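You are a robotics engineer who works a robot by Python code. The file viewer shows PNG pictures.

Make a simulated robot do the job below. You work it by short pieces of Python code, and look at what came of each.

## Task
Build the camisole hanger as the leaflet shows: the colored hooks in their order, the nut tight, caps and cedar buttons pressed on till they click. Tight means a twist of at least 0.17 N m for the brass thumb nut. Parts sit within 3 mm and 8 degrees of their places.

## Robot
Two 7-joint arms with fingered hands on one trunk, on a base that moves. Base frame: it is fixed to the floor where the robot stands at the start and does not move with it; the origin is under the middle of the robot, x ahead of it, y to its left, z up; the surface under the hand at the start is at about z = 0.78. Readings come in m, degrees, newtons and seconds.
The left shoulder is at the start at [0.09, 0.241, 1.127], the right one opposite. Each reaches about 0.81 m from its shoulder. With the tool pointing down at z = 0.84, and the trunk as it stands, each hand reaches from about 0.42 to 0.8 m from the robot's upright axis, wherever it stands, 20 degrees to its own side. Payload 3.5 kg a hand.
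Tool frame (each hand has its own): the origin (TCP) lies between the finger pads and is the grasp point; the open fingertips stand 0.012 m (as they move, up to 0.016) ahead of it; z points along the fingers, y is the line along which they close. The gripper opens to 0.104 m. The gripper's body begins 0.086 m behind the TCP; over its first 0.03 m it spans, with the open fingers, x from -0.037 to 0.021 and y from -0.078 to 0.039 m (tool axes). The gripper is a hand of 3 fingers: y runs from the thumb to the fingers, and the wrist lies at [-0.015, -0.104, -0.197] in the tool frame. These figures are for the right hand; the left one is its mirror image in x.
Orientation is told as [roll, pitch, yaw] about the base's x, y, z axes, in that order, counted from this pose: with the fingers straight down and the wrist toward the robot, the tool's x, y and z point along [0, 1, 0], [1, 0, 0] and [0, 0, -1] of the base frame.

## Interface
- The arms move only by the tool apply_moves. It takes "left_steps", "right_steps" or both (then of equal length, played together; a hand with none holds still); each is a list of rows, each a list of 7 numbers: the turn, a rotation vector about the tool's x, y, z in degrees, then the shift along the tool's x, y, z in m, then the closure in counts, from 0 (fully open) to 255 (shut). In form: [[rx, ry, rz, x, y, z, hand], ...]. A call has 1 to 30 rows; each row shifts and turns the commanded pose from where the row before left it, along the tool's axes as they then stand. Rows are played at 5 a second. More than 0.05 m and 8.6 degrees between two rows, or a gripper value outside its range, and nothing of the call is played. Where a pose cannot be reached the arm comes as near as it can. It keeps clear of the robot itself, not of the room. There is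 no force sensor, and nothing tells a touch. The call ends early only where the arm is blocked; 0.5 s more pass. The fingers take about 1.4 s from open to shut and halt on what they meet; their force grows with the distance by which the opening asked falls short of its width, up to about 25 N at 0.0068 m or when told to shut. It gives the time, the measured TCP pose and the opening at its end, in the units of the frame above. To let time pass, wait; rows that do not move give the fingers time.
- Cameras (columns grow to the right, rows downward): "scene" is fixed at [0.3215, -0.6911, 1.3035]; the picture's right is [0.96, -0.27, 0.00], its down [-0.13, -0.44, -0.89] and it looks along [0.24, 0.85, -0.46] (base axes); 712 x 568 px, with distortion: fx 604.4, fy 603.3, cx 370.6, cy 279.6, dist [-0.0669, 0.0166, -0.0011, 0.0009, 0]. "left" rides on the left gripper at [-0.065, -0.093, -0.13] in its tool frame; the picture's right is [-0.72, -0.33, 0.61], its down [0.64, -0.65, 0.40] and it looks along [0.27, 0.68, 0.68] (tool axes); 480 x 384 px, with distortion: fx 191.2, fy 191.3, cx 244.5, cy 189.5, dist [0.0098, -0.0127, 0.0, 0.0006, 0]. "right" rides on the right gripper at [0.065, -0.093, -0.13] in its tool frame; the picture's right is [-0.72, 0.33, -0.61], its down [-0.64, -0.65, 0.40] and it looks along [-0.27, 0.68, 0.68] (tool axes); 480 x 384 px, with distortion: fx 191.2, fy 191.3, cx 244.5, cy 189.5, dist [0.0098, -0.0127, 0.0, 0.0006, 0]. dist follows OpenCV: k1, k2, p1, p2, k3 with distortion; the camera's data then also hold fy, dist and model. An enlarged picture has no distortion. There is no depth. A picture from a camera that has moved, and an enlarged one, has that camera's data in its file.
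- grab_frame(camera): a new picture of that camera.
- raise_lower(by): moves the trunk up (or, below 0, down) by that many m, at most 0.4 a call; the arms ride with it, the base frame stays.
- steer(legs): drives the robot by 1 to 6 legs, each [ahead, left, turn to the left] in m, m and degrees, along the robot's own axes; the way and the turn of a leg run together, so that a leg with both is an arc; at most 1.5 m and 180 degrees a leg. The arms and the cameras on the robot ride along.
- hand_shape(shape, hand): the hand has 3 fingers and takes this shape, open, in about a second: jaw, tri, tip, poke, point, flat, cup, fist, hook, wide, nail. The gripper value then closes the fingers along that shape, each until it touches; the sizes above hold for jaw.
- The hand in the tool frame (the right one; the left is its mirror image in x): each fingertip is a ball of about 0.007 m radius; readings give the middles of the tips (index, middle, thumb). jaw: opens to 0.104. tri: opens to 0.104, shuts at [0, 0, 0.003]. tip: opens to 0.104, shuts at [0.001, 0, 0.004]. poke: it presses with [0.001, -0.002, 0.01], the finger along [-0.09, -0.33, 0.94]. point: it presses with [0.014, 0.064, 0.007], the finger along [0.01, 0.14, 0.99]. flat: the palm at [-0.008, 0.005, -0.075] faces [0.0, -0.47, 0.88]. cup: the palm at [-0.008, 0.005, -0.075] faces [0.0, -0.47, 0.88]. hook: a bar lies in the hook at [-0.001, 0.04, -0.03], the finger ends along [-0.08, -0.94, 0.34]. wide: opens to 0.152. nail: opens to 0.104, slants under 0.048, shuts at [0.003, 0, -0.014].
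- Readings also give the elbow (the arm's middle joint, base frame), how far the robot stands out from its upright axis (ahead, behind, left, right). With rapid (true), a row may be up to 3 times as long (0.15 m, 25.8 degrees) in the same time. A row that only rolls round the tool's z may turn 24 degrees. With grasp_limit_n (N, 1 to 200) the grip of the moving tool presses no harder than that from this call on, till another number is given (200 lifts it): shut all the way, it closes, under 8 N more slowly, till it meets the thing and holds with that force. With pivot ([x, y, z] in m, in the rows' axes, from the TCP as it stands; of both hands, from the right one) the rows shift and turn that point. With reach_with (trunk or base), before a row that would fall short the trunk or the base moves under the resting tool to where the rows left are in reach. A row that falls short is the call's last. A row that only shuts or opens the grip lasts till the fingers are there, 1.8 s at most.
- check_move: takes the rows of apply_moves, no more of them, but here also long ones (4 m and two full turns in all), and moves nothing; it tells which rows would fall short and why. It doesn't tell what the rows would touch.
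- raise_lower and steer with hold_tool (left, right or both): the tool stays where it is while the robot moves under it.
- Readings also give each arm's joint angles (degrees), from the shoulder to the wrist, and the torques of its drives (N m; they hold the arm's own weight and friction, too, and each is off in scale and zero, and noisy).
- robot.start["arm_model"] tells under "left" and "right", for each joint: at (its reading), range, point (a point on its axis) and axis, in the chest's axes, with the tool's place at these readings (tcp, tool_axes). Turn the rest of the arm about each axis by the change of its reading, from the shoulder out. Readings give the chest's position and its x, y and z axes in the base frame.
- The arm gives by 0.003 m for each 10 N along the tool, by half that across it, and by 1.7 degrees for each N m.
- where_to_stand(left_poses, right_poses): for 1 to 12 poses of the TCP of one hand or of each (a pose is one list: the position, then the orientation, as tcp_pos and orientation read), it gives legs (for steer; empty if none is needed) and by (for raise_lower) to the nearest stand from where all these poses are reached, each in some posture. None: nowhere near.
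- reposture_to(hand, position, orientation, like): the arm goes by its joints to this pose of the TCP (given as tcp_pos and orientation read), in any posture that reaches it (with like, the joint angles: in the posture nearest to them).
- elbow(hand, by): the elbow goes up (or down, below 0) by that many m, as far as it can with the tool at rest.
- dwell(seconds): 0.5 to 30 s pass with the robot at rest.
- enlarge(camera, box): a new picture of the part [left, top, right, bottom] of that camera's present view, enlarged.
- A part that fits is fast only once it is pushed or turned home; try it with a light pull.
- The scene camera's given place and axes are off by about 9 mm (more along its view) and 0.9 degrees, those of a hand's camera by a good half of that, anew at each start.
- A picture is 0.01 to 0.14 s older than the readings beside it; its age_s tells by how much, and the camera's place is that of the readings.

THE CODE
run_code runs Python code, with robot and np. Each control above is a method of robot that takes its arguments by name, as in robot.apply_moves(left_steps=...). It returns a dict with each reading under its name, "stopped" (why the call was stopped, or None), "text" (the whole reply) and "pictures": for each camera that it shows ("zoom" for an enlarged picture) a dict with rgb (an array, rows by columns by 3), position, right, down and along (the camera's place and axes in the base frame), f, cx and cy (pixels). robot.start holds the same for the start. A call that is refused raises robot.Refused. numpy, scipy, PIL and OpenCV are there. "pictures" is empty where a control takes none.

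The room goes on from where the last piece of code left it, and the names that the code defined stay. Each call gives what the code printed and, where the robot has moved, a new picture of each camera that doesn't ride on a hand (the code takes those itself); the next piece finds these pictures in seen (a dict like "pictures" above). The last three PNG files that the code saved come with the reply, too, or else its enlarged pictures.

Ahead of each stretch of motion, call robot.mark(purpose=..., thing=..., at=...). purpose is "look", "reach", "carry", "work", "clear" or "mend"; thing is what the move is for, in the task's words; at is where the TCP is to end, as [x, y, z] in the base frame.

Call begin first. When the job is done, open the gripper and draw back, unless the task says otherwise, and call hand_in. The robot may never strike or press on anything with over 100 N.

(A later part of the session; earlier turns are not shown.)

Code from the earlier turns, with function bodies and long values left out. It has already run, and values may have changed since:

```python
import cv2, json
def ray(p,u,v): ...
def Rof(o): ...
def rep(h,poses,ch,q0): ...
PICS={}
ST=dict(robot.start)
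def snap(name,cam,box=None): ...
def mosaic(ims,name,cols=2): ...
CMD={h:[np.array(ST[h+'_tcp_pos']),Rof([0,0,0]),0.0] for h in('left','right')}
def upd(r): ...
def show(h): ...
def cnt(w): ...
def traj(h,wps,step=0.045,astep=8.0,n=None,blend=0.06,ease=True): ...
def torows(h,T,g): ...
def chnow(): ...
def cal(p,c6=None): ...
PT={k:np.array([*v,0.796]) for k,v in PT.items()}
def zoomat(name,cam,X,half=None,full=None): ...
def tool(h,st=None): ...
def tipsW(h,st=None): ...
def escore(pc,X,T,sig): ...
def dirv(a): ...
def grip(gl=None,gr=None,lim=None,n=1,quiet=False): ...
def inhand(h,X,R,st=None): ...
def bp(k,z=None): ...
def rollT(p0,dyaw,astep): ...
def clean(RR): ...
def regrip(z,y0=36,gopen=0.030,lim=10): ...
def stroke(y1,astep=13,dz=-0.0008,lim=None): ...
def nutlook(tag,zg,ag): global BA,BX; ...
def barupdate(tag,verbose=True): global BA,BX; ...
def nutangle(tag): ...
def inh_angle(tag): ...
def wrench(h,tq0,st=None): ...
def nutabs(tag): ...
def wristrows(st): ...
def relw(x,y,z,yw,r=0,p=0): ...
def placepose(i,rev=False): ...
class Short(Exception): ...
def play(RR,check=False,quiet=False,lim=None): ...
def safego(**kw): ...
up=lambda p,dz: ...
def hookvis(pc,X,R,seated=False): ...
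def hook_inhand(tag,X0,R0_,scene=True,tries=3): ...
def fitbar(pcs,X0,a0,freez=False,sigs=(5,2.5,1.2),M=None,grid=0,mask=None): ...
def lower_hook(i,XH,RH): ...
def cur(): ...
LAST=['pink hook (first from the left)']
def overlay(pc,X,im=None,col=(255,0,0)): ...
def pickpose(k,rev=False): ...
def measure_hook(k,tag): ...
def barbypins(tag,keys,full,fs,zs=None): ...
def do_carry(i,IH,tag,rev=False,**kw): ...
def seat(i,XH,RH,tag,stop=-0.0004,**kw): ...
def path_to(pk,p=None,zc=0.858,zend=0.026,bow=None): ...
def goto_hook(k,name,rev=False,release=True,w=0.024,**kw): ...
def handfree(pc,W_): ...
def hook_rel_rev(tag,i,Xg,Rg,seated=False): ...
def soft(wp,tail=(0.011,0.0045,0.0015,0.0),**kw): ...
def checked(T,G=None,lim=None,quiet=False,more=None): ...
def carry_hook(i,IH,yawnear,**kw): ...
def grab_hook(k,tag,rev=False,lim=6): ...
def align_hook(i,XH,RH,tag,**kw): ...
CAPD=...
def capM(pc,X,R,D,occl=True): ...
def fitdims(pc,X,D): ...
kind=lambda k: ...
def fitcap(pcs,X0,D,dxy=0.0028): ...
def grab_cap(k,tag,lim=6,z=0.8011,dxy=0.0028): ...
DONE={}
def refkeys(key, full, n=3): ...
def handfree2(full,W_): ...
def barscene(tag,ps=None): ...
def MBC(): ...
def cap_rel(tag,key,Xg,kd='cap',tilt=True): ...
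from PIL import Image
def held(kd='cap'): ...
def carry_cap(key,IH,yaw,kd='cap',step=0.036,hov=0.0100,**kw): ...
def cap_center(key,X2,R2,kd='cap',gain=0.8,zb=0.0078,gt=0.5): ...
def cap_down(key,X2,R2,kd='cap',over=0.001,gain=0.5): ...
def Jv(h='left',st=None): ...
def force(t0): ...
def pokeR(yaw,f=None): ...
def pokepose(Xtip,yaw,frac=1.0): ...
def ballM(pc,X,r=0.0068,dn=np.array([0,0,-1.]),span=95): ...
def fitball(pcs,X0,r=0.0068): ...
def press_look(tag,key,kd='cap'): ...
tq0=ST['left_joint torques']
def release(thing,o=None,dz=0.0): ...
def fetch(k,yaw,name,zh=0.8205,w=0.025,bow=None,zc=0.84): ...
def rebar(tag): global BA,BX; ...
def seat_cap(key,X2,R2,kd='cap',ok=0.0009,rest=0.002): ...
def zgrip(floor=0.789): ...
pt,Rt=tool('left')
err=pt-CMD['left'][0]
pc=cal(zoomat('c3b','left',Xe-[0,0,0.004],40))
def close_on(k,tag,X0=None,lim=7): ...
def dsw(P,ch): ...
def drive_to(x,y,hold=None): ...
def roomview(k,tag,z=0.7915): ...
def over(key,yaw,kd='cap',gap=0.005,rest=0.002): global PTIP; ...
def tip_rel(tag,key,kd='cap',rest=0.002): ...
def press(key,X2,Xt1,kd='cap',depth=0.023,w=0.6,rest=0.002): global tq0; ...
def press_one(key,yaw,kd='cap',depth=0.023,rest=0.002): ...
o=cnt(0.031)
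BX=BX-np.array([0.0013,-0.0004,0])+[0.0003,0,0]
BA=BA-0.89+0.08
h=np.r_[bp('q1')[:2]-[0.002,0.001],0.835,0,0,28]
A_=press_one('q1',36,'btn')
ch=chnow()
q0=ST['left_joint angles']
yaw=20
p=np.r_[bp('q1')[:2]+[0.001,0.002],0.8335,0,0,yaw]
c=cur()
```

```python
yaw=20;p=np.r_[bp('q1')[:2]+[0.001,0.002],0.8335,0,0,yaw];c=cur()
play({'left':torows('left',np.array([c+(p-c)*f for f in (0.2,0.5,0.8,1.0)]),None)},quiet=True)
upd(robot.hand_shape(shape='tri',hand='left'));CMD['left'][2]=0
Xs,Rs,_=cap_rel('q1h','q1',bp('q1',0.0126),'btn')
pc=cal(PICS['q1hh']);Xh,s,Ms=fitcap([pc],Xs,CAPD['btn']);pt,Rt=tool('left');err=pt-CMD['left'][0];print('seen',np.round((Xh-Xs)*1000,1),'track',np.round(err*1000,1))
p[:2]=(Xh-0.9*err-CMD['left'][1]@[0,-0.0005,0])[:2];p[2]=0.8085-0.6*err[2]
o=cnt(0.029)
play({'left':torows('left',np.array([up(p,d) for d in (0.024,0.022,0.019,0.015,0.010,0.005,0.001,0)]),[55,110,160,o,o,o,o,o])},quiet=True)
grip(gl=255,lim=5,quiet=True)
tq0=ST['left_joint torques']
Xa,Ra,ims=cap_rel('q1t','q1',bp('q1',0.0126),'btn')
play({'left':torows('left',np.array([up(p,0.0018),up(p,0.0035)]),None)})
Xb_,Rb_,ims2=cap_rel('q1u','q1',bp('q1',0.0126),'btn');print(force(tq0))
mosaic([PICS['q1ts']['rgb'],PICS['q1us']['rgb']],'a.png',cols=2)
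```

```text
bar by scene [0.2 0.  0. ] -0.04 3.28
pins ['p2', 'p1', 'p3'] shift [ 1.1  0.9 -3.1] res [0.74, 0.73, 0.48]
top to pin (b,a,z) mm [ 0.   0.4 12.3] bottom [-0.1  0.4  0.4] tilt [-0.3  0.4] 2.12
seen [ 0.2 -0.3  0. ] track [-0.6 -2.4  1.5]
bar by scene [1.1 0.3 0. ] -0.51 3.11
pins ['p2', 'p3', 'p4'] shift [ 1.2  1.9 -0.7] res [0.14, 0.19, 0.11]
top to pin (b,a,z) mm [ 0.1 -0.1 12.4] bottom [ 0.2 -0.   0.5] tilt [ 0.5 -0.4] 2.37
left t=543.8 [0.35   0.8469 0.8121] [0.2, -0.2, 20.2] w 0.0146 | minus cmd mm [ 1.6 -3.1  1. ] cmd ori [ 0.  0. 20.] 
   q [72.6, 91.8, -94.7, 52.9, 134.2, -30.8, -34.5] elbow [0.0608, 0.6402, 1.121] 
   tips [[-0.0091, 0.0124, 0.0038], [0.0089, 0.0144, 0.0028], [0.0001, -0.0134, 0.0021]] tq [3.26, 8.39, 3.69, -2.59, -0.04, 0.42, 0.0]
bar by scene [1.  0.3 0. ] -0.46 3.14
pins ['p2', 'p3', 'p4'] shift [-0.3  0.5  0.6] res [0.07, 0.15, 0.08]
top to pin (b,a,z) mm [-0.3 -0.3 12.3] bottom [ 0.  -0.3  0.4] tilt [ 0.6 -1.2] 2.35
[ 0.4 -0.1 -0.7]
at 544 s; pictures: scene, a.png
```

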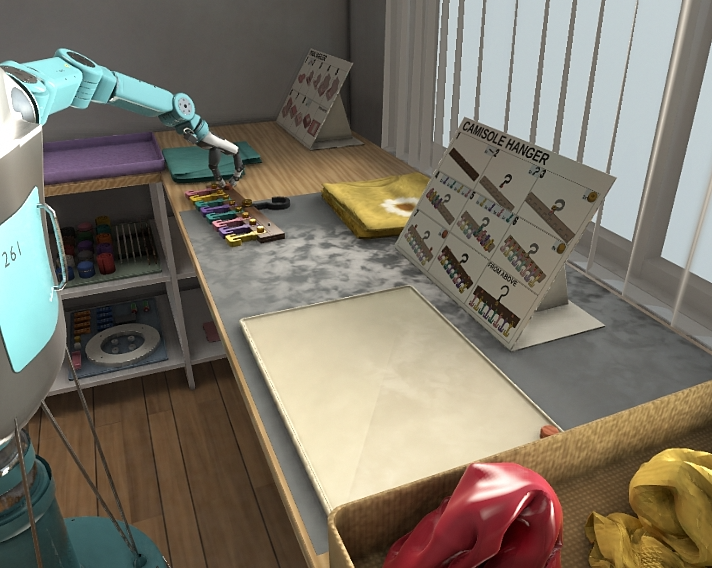

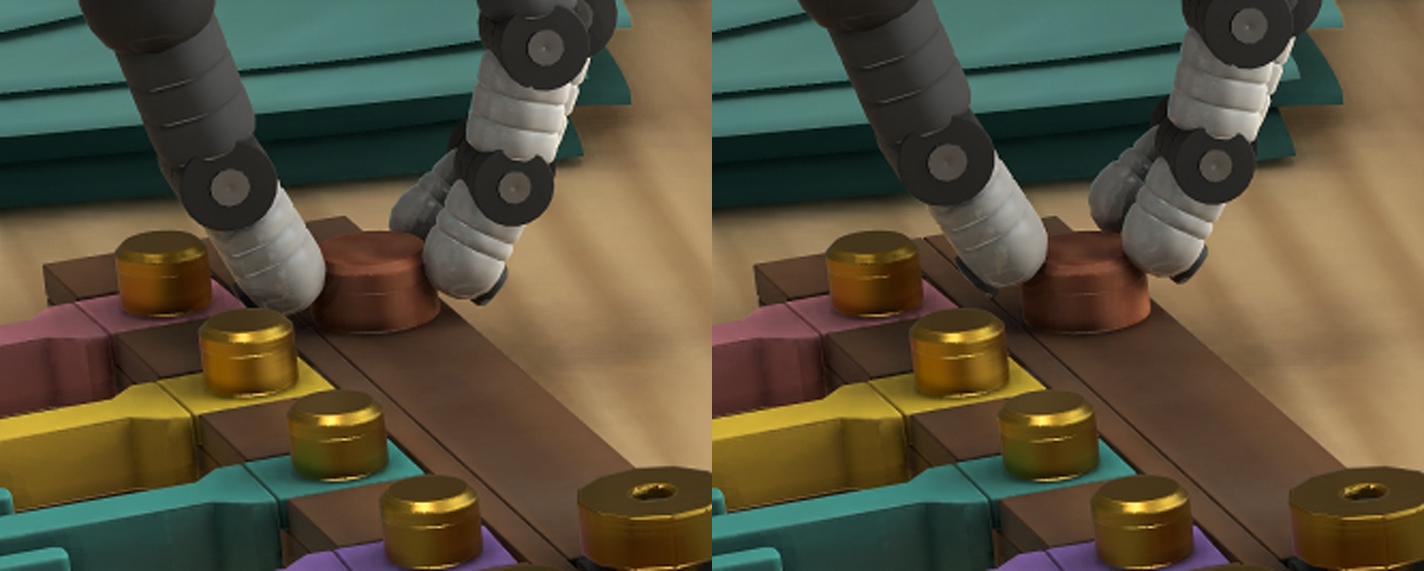

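```python
DONE['q1']=0.0125
robot.mark(purpose='clear',thing='cedar button (left)',at=[*map(float,up(cur(),0.03)[:3])])
p=cur();o=cnt(0.030)
play({'left':torows('left',np.array([p,up(p,0.005),up(p,0.017),up(p,0.029),up(p,0.033)]),[o]*5)},quiet=True)
LAST[0]='cedar button (right)'
robot.mark(purpose='reach',thing=LAST[0],at=[*map(float,PT['b2'])])
drive_to(0.03,-0.08)
rebar('rb5')
pk=np.r_[PT['b2'][:2],0.8005,0,0,-37]
T=soft(path_to(pk,zc=0.842,zend=0.023,bow=[[0.56,0.25]]),tail=(0.007,0.0025,0),blend=0.02)
play({'left':torows('left',np.vstack([T,pk]),None)},check=True);print(dsw(pk,chnow()))
```

```text
None [0.028, -0.0806, -5.1]
left t=548.0 [0.4656 0.6561 0.8447] [0.2, -0.1, 20.1] w 0.0291 | minus cmd mm [0. 0. 0.] cmd ori [ 0.2 -0.1 20.1] 
   q [74.1, 95.1, -89.2, 56.3, 124.2, -35.1, -27.7] elbow [0.1695, 0.453, 1.1296] 
   tips [[-0.0089, 0.0227, 0.0043], [0.0089, 0.0222, 0.0039], [0.0005, -0.0224, 0.003]] tq [3.51, 7.45, 4.6, -2.12, 0.1, 0.58, 0.05]
bar [1.  0.3 0. ] -0.45 3.11
25 rows every row is in reach
0.5606799919310902
at 548 s; pictures: scene, 2112_zoom.png, 2113_zoom.png
```

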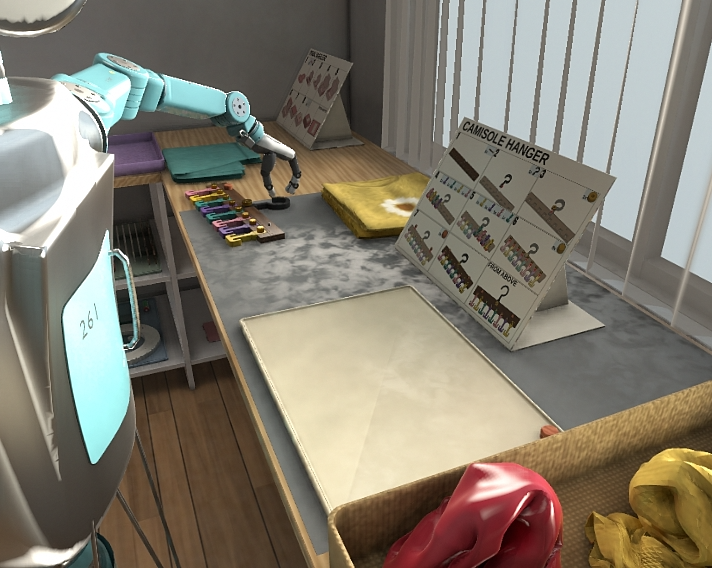

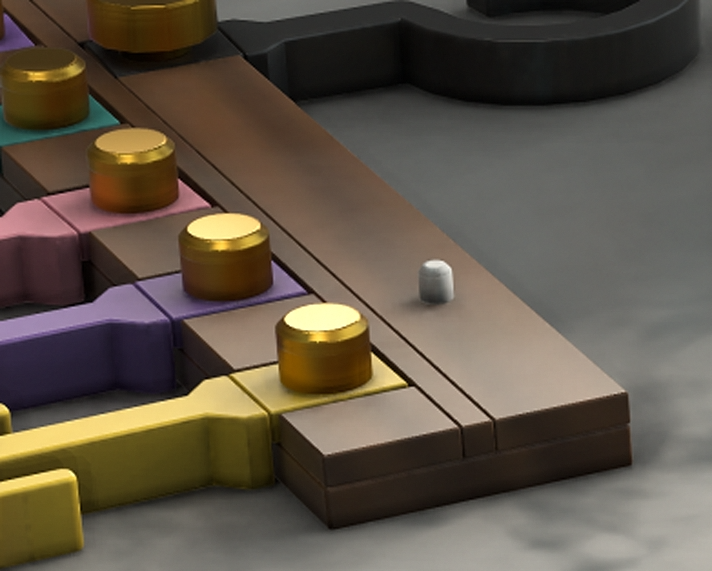

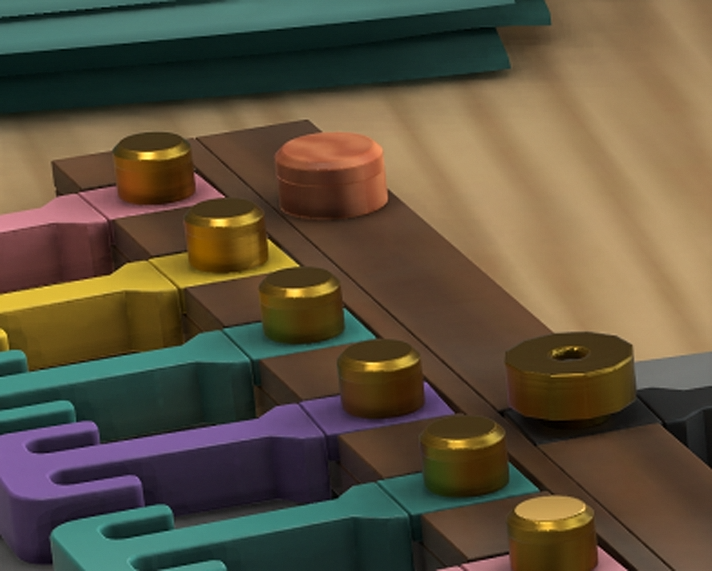

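```python
def plane_of(p,a,b):
    o,d1=ray(p,*a);_,d2=ray(p,*b);n=np.cross(d1,d2);n/=np.linalg.norm(n);return n,n@o
sc_=cal(snap('_f','scene'));hp=cal(PICS['c7full'])
n1,c1_=plane_of(sc_,(400,481),(700,385));n2,c2_=plane_of(hp,(220,130),(470,87))
for x in(0.45,0.55,0.65,0.72):
    print(x,np.round(np.linalg.solve(np.array([n1[1:],n2[1:]]),[c1_-n1[0]*x,c2_-n2[0]*x]),3))
a=sc_['rgb'].copy();cv2.line(a,(400,481),(700,385),(255,0,0),1);b=hp['rgb'].copy();cv2.line(b,(220,130),(470,87),(255,0,0),1)
mosaic([a,b],'a.png',cols=2)
```

```text
0.45 [-0.295  0.87 ]
0.55 [-0.281  0.868]
0.65 [-0.268  0.867]
0.72 [-0.258  0.866]
at 548 s; pictures: a.png
```

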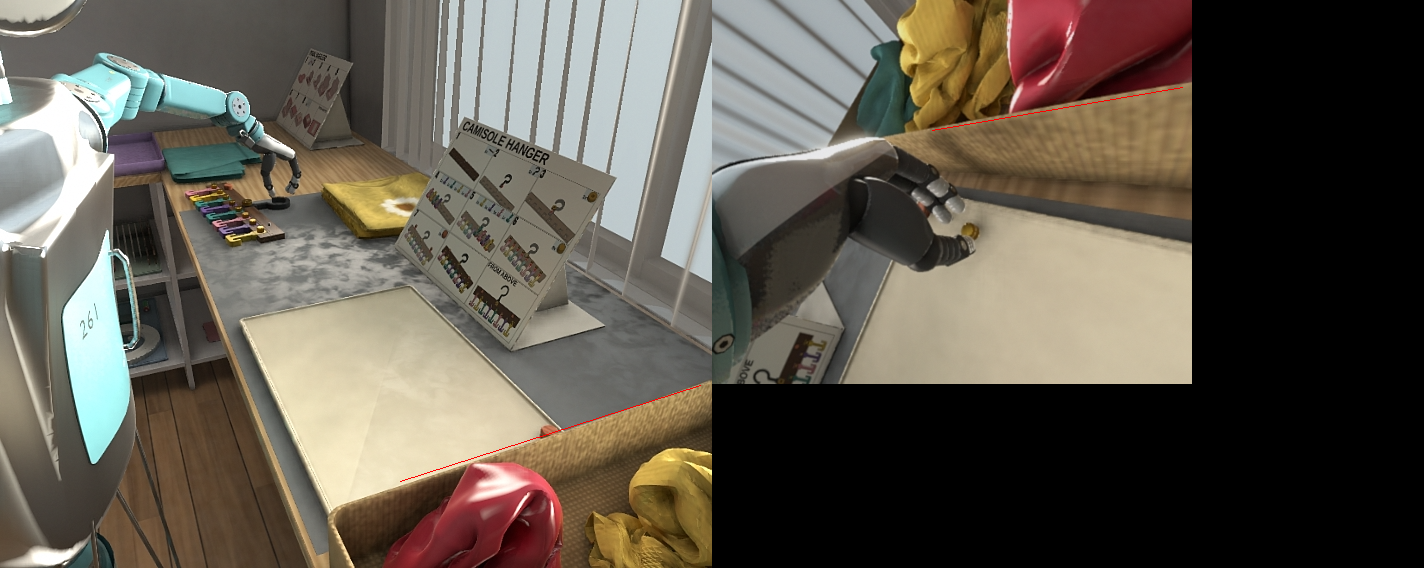

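```python
fetch('b2',-36,'cedar button (right)',zh=0.8235,w=0.029,bow=[[0.56,0.25]],zc=0.842)
X1=roomview('b2','b2',0.792)
Image.fromarray(PICS['b2full']['rgb']).save('b.png')
```

```text
left t=553.4 [ 0.6883 -0.199   0.8216] [0.0, 0.2, -35.9] w 0.0278 | minus cmd mm [ 3.8 -0.8 -1.9] cmd ori [  0.   0. -36.] 
   q [84.6, -3.4, -80.4, 45.1, 57.7, -50.8, 22.2] elbow [0.4228, 0.0813, 1.0492] 
   tips [[-0.0089, 0.0205, 0.0042], [0.0089, 0.0222, 0.0039], [0.0002, -0.0217, 0.0024]] tq [15.35, -0.66, 3.84, 1.37, -0.14, 0.63, -0.03]
seen [ 1.5 -0.2  0. ] 2.78
at 553 s; pictures: scene, a.png, b.png
```

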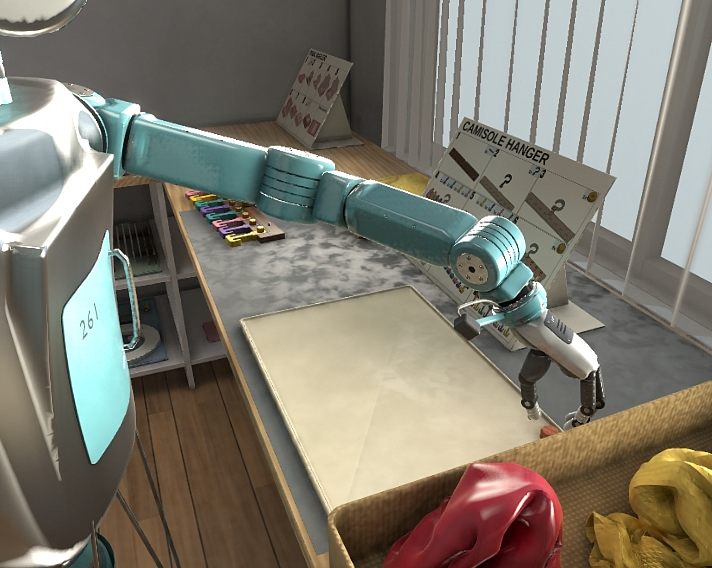

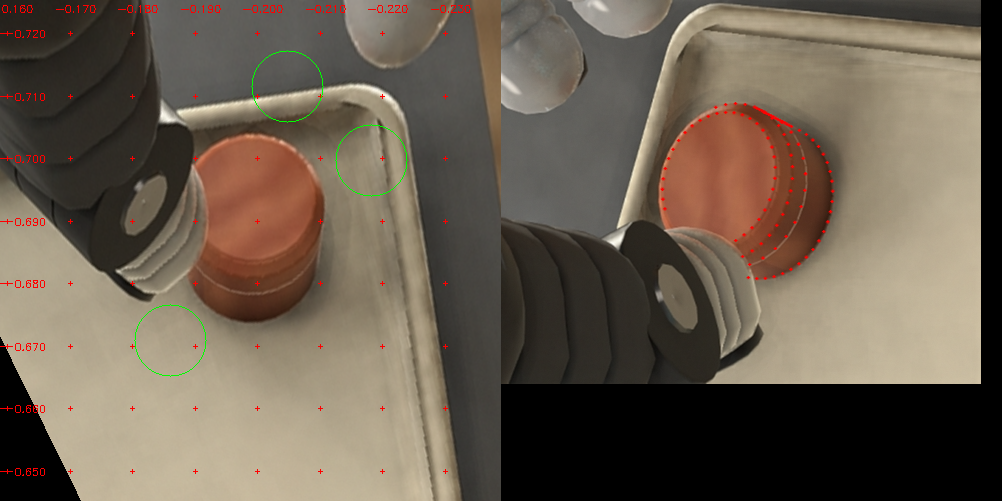

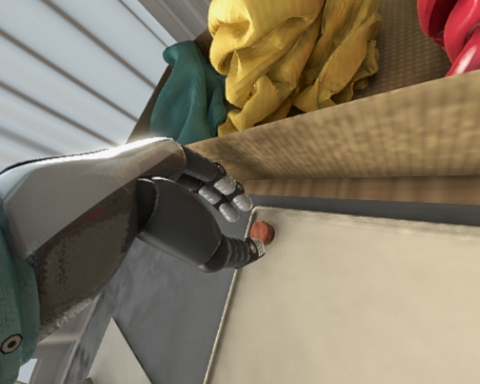

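```python
robot.mark(purpose='reach',thing='cedar button (right): draw it out of the tray corner',at=[0.674,-0.192,0.800])
pt,Rt=tool('left');err=pt-CMD['left'][0]
p=cur();p[:2]=(X1-err*0.6)[:2];p[2]=0.8050-0.55*err[2]
e=p.copy();e[:2]=[0.6712,-0.1902]
T=np.array([up(p,0.012),up(p,0.005),up(p,0.0005),p+(e-p)*0.2,p+(e-p)*0.55,p+(e-p)*0.85,e])
checked(T)
pt,Rt=tool('left');Xe=pt+Rt@[0,0.007,0];Xe[2]=PT['b2'][2]
pc=cal(zoomat('b2b','left',Xe-[0,0,0.004],42));Xn,s,Ms=fitcap([pc],Xe,CAPD['btn'],0.004);print((Xn-X1)*1000,s,np.round(inhand('left',Xn,np.eye(3))[0]*1000,1))
print(np.round(tipsW('left'),4))
zs=cal(zoomat('b2s','scene',Xn,40))
mosaic([overlay(pc,Ms[0][0]+Xn),zs['rgb']],'a.png',cols=2)
```

```text
left t=555.1 [ 0.6723 -0.1908  0.803 ] [0.1, 0.2, -35.9] w 0.0278 | minus cmd mm [ 1.1 -0.6 -3. ] cmd ori [  0.   0. -36.] 
   q [83.0, 0.2, -83.7, 52.2, 55.3, -50.0, 28.0] elbow [0.4261, 0.0988, 1.0391] 
   tips [[-0.0089, 0.0205, 0.0042], [0.0089, 0.0222, 0.0039], [0.0002, -0.0217, 0.0024]] tq [14.62, -0.94, 4.34, 0.63, -0.08, 0.58, -0.03]
[-8.3422  4.8262  0.    ] 2.8330903907226967 [0.9 7.1 2.3]
[[ 0.6837 -0.21    0.7987]
 [ 0.6955 -0.1966  0.799 ]
 [ 0.6548 -0.1779  0.8007]]
at 555 s; pictures: scene, a.png
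```

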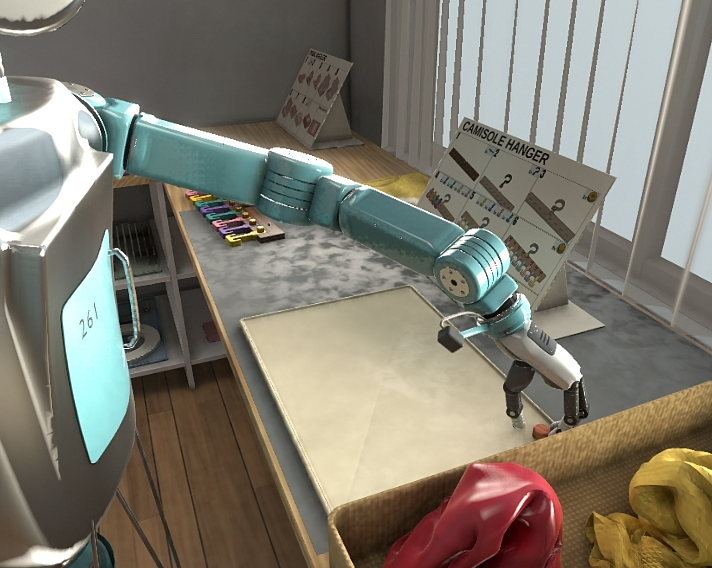

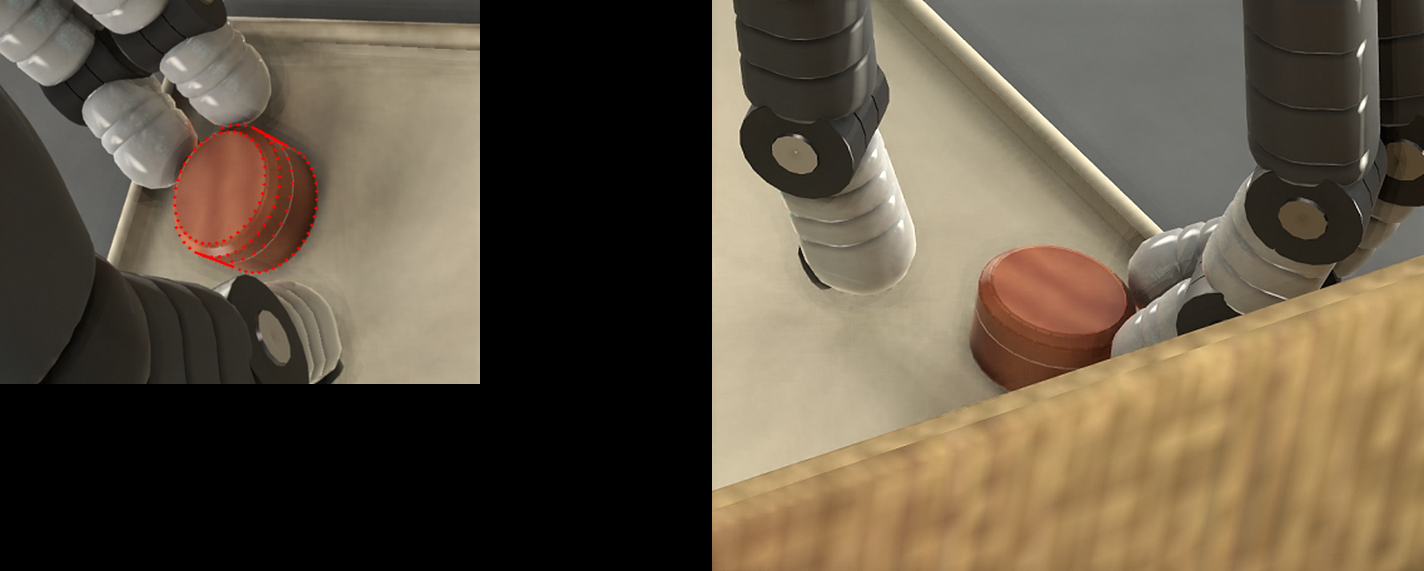

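```python
p=cur();p[:2]+=0.003*dirv(-36)[:2]
play({'left':torows('left',np.array([up(p,-0.001),up(p,-0.0036)]),None)},quiet=True)
IH,ims=close_on('b2','b2',lim=6)
mosaic(ims,'a.png',cols=2)
```

```text
left t=557.0 [ 0.6754 -0.1923  0.802 ] [0.0, 0.1, -35.8] w 0.0146 | minus cmd mm [ 1.8 -0.3 -0.4] cmd ori [  0.   0. -36.] 
   q [82.8, -0.7, -83.5, 50.2, 55.7, -49.4, 26.8] elbow [0.4222, 0.0936, 1.0387] 
   tips [[-0.009, 0.0134, 0.0039], [0.0092, 0.0149, 0.0036], [-0.0001, -0.0158, 0.0032]] tq [14.84, -1.49, 3.95, 1.04, -0.12, 0.62, 0.0]
in hand [-0.  -0.9  1.4] 2.81
[[ 0.681  -0.2074  0.7981]
 [ 0.6929 -0.1936  0.7984]
 [ 0.6625 -0.1831  0.7988]]
at 557 s; pictures: scene, a.png
```

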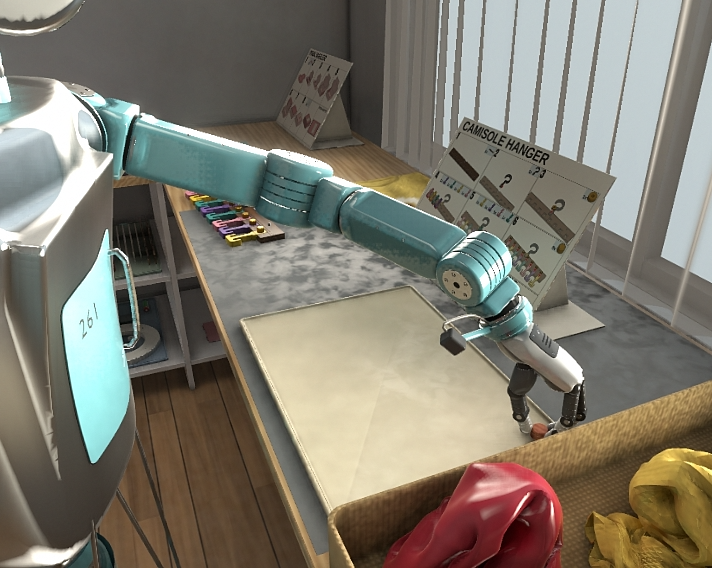

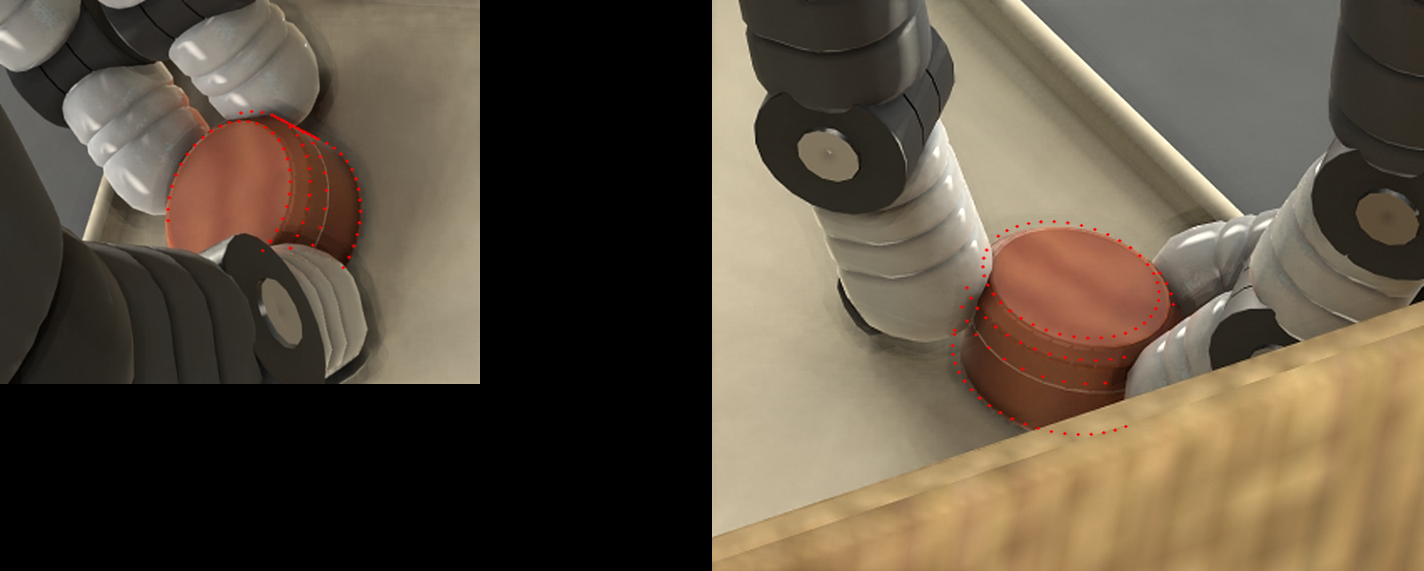

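```python
IH=(np.array([0.0,-0.0005,0.0003]),IH[1])
Xg=carry_cap('q2',IH,16,kd='btn',bow=[[0.53,0.28]],hov=0.0112,step=0.038)
X2,R2,ims2=cap_rel('q2a','q2',Xg,'btn')
mosaic(ims2,'a.png',cols=2)
```

```text
left t=562.5 [0.4272 0.5691 0.8178] [0.4, -0.2, 15.9] w 0.0146 | minus cmd mm [ 1.5 -1.2 -0.3] cmd ori [ 0.  0. 16.] 
   q [71.4, 108.5, -94.7, 88.4, 106.2, -20.3, -6.7] elbow [0.1078, 0.45, 1.1595] 
   tips [[-0.009, 0.0134, 0.0039], [0.0092, 0.0149, 0.0036], [-0.0001, -0.0158, 0.0032]] tq [0.81, 7.22, 5.27, -2.0, -0.03, 0.74, 0.05]
bar by scene [0.5 0.3 0. ] -0.03 3.02
pins ['p8', 'p7', 'p6'] shift [ 0.5  0.8 -0.1] res [0.03, 0.08, 0.05]
top to pin (b,a,z) mm [ 1.6 -2.  23.4] bottom [ 1.5 -1.7 11.5] tilt [1.4 1.1] 3.04
at 563 s; pictures: scene, a.png
```

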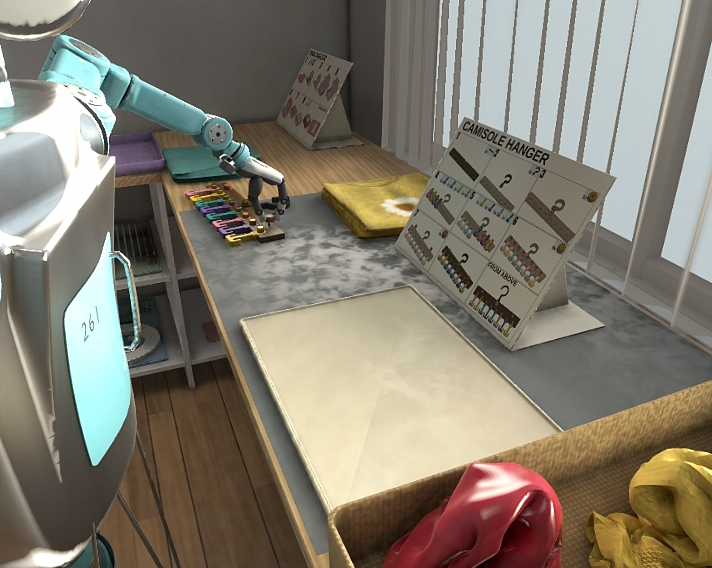

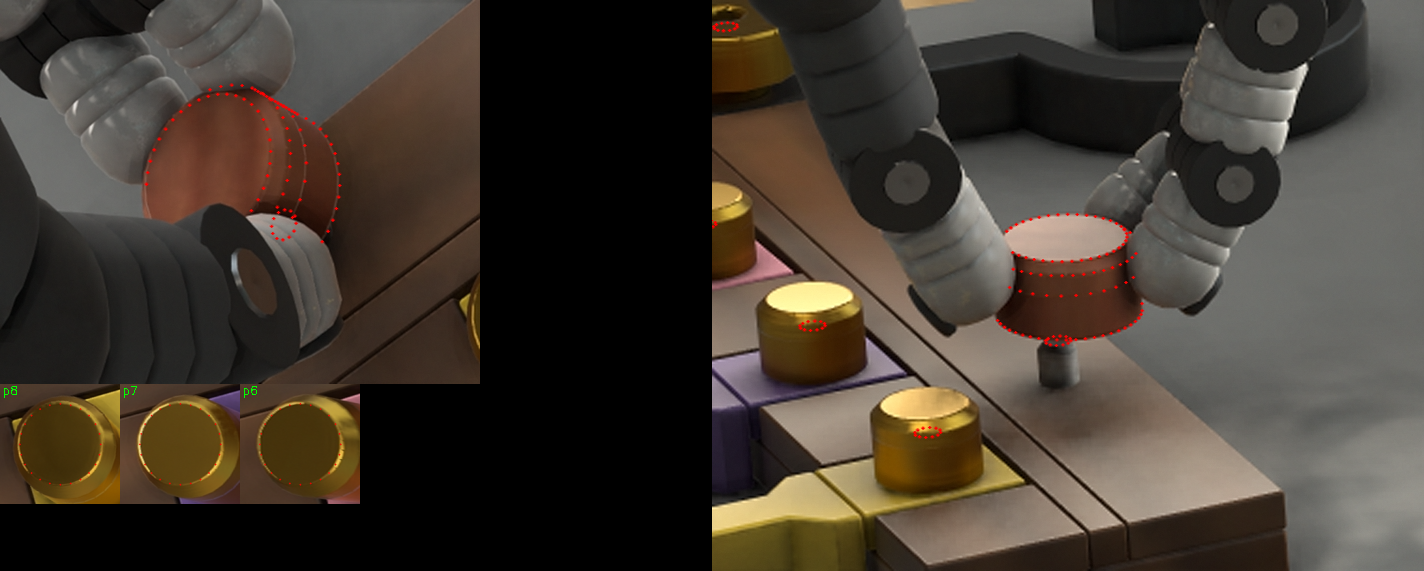

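```python
X2,R2=seat_cap('q2',X2,R2,kd='btn',ok=0.0011,rest=0.0017)
for y in(20,10): rep('left',[[*bp('q2')[:2],0.835,0,0,16],pokepose(bp('q2',0.025),y)],chnow(),ST['left_joint angles'])
```

```text
bar by scene [0.5 0.3 0. ] -0.03 2.98
pins ['p8', 'p6', 'p5'] shift [ 0.2 -0.5 -0.2] res [0.08, 0.11, 0.18]
top to pin (b,a,z) mm [ 0.3 -0.4 20.1] bottom [ 0.1 -0.2  8.2] tilt [0.7 1.2] 2.97
left t=564.2 [0.4257 0.5698 0.8081] [-0.1, -0.2, 15.8] w 0.0146 | minus cmd mm [ 1.5 -1.6  0.6] cmd ori [ 0.  0. 16.] 
   q [72.6, 107.6, -97.3, 87.0, 109.1, -19.3, -9.7] elbow [0.109, 0.4504, 1.1543] 
   tips [[-0.009, 0.0134, 0.0039], [0.0092, 0.0149, 0.0036], [-0.0001, -0.0158, 0.0032]] tq [1.44, 6.53, 4.38, -2.04, 0.08, 0.58, -0.05]
bar by scene [0.5 0.3 0. ] -0.04 2.91
pins ['p8', 'p6', 'p5'] shift [ 1.  -0.3 -0.9] res [0.28, 0.13, 0.16]
top to pin (b,a,z) mm [-0.1 -0.3 13.4] bottom [-0.3 -0.3  1.5] tilt [0.1 0.9] 2.88
[ 0.425  0.57   0.835  0.     0.    16.   ] [ 73. 110. -93.  89. 107. -24.  -8.] err 0.000 marg 37 [0.1  0.45 1.16]
[  0.421   0.57    0.823  -2.997 -16.87   20.445] [  93.  117. -116.   95.  102.   -3.   -8.] err 0.000 marg 30 [0.05 0.44 1.13]
[ 0.425  0.57   0.835  0.     0.    16.   ] [ 73. 110. -93.  89. 107. -24.  -8.] err 0.000 marg 37 [0.1  0.45 1.16]
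[  0.421   0.571   0.823  -2.997 -16.87   10.445] [ 119.  122. -123.   87.  119.  -24.  -43.] err 0.000 marg 24 [0.04 0.43 1.07]
at 564 s; pictures: scene, a.png
```

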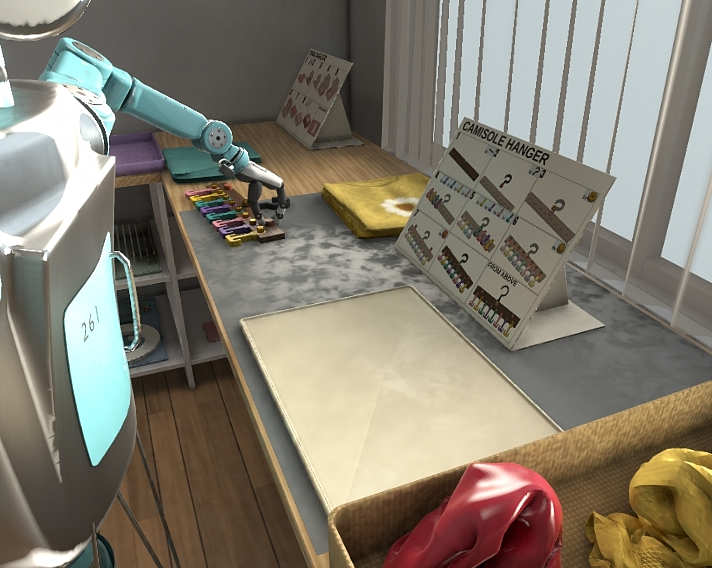

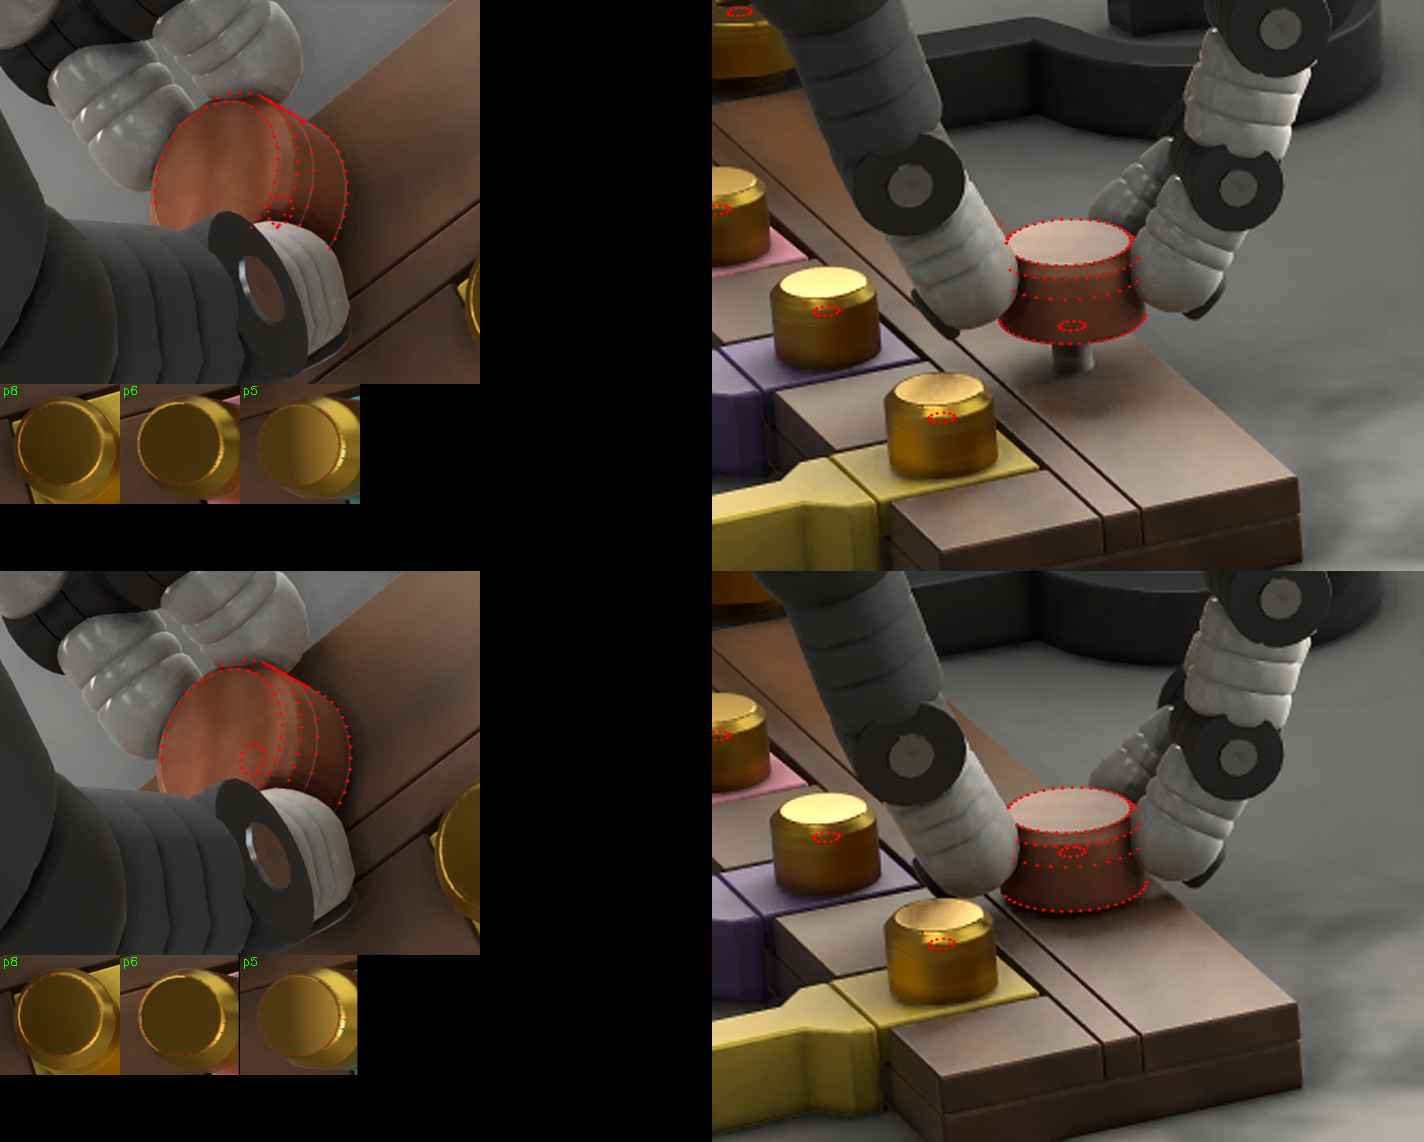

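```python
release('cedar button (right)',o=cnt(0.026))
robot.mark(purpose='work',thing='press cedar button home (right)',at=[*map(float,bp('q2',0.021))])
p=cur();h=np.r_[bp('q2')[:2]-[0.002,0.0],0.835,0,0,16]
play({'left':torows('left',np.array([p+(h-p)*np.array([0.5,0.5,0.7,0.5,0.5,0.5]),h]),None)},quiet=True)
upd(robot.hand_shape(shape='poke',hand='left'));CMD['left'][2]=0
A_=press_one('q2',15,'btn',rest=0.0017)
mosaic(A_+[PICS['q2pressed']['rgb']],'a.png',cols=2)
```

```text
bar by scene [0.6 0.2 0. ] -0.04 2.68
pins ['p8', 'p7', 'p6'] shift [0.5 0.7 0.2] res [0.29, 0.11, 0.18]
top to pin (b,a,z) mm [-0.5 -0.1 13.4] bottom [-0.5 -0.1  1.5] tilt [-0.2  0.1] 2.98
tip by readings [-1.3 -2.2 10.5] seen [-1.9 -2.8 12.1] 2.62
q2 F [  4.9   0.3 -36.8] gave mm 19.1 tip [-1.6 -0.2  4.6] [-0.002, -0.002, 0.0017]
bar by scene [0.6 0.2 0. ] -0.02 2.9
pins ['p8', 'p7', 'p6'] shift [-0.9 -0.9  0.9] res [0.14, 0.12, 0.03]
top to pin (b,a,z) mm [-0.3 -0.2 12.3] bottom [-0.3 -0.2  0.4] tilt [0.  0.2] 2.97
q2 went down by 1.09 q [104.7, 119.0, -118.7, 91.4, 121.6, -13.1, -35.4]
at 573 s; pictures: scene, a.png
```

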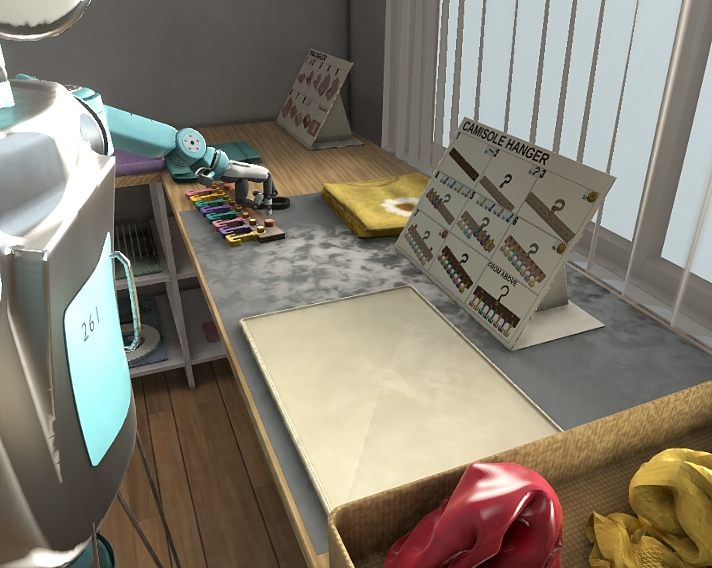

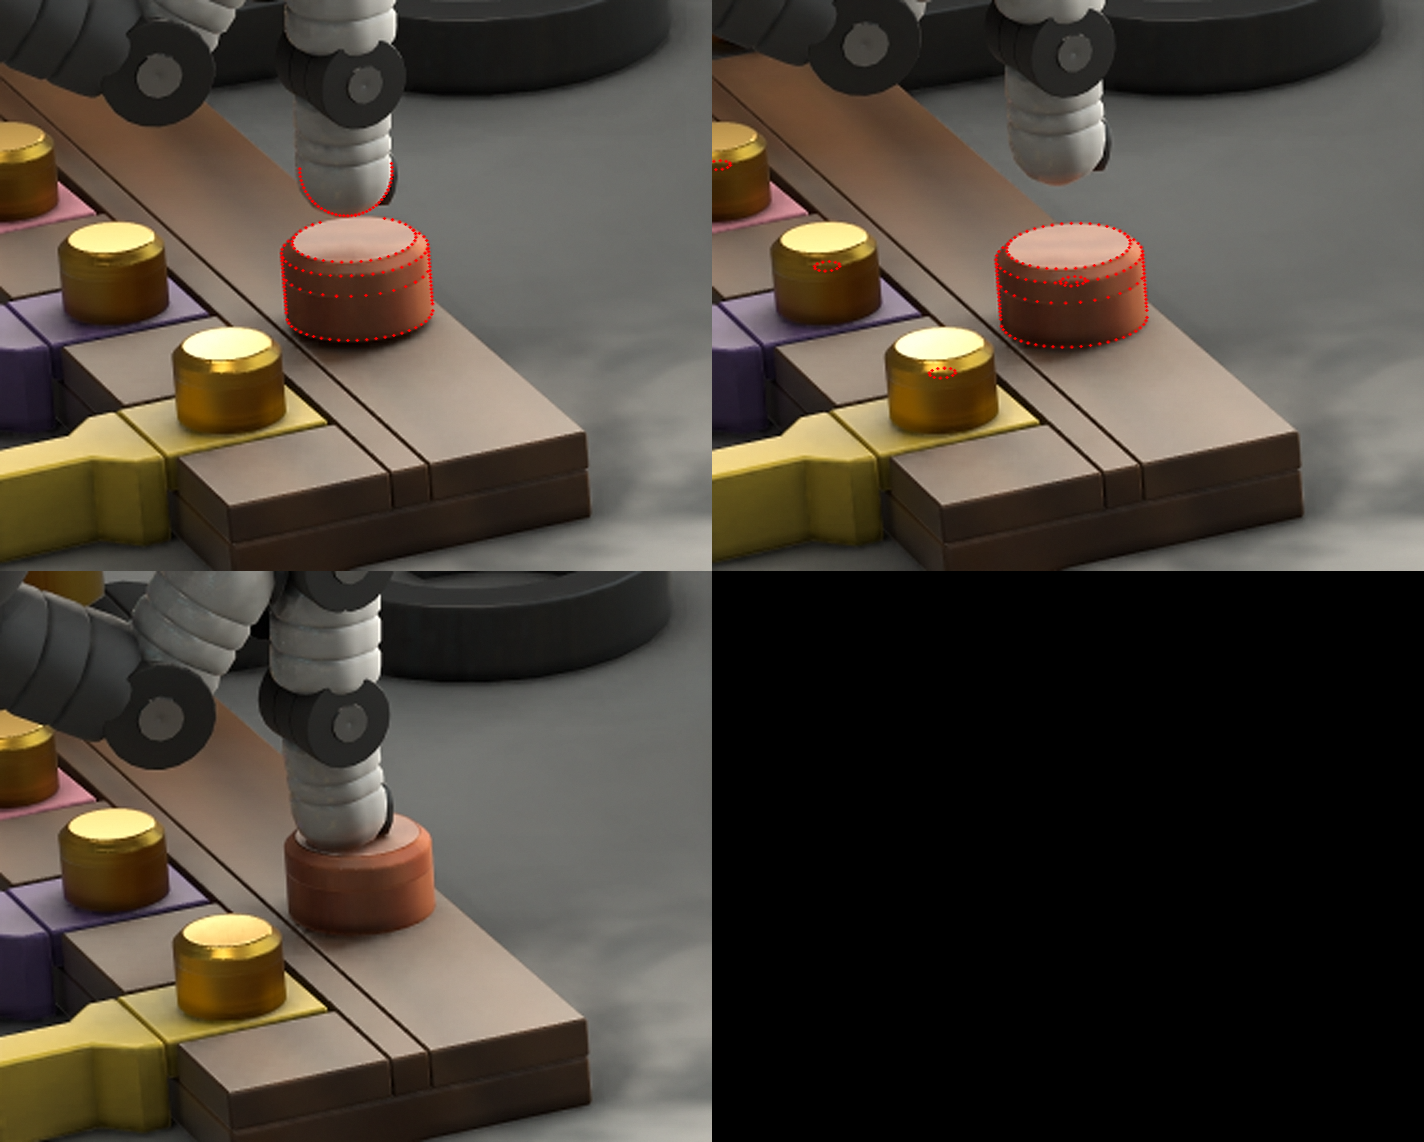

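```python
p=cur();h=np.array([0.43,0.47,0.98,0,-10,10.])
robot.mark(purpose='clear',thing='finished camisole hanger',at=[*map(float,h[:3])])
T=traj('left',[up(p,0.04),h],blend=0.03);checked(T,quiet=True)
upd(robot.hand_shape(shape='jaw',hand='left'));CMD['left'][2]=0;show('left')
rebar('rb6');print(BX,BA)
a=snap('fin','scene',[175,170,305,255]);b=snap('leaf','scene',[455,255,545,345]);c=snap('finh','left')
mosaic([a['rgb'],b['rgb'],c['rgb']],'a.png',cols=2)
# heights of all caps and buttons from the scene camera, at their pins
full=cal(snap('_f','scene'));tiles=[]
for k in ['p%d'%i for i in range(1,9)]+['q1','q2']:
    D=CAPD['btn' if k[0]=='q' else 'cap'];X=bp(k,D['h']+0.001);pc=cal(zoomat('f'+k,'scene',X-[0,0,0.005],14,full));M=capM(pc,X,np.eye(3),D,occl=False)
    g=[(escore(pc,M[0]+X+[dx,0,dz],M[1],1.5).mean(),dx,dz) for dx in np.arange(-0.001,0.0011,0.0002) for dz in np.arange(-0.002,0.0021,0.0001)]
    s,dx,dz=max(g);print(k,'gap over bar %.1f mm'%((0.001+dz)*1000),'dx %.1f'%(dx*1000),round(s,2))
```

```text
left t=576.0 [0.4311 0.4676 0.9796] [0.1, -10.0, 9.9] w 0.0935 | minus cmd mm [ 1.1 -2.4 -0.4] cmd ori [ -0. -10.  10.] 
   q [50.5, 133.3, -66.7, 118.8, 107.1, -13.8, 6.6] elbow [0.0483, 0.3969, 1.2836] 
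   tips [[-0.0053, 0.0556, 0.0042], [0.0111, 0.0522, 0.0042], [0.0003, -0.0571, 0.0016]] tq [0.2, 8.87, 4.63, -2.8, -0.01, 0.8, -0.01]
bar [0.6 0.2 0. ] -0.02 3.23
[0.3734 0.7054 0.7947] 15.261956644694353
p1 gap over bar 0.7 mm dx -0.6 2.94
p2 gap over bar 0.6 mm dx -0.4 2.46
p3 gap over bar 0.7 mm dx -0.4 2.86
p4 gap over bar 0.6 mm dx -0.4 2.8
p5 gap over bar 0.6 mm dx -0.4 2.45
p6 gap over bar 0.6 mm dx -0.2 2.95
p7 gap over bar 0.6 mm dx -0.2 3.72
p8 gap over bar 0.6 mm dx -0.2 3.92
q1 gap over bar 0.5 mm dx -0.4 2.22
q2 gap over bar 0.3 mm dx -0.2 3.54
at 576 s; pictures: scene, a.png
```

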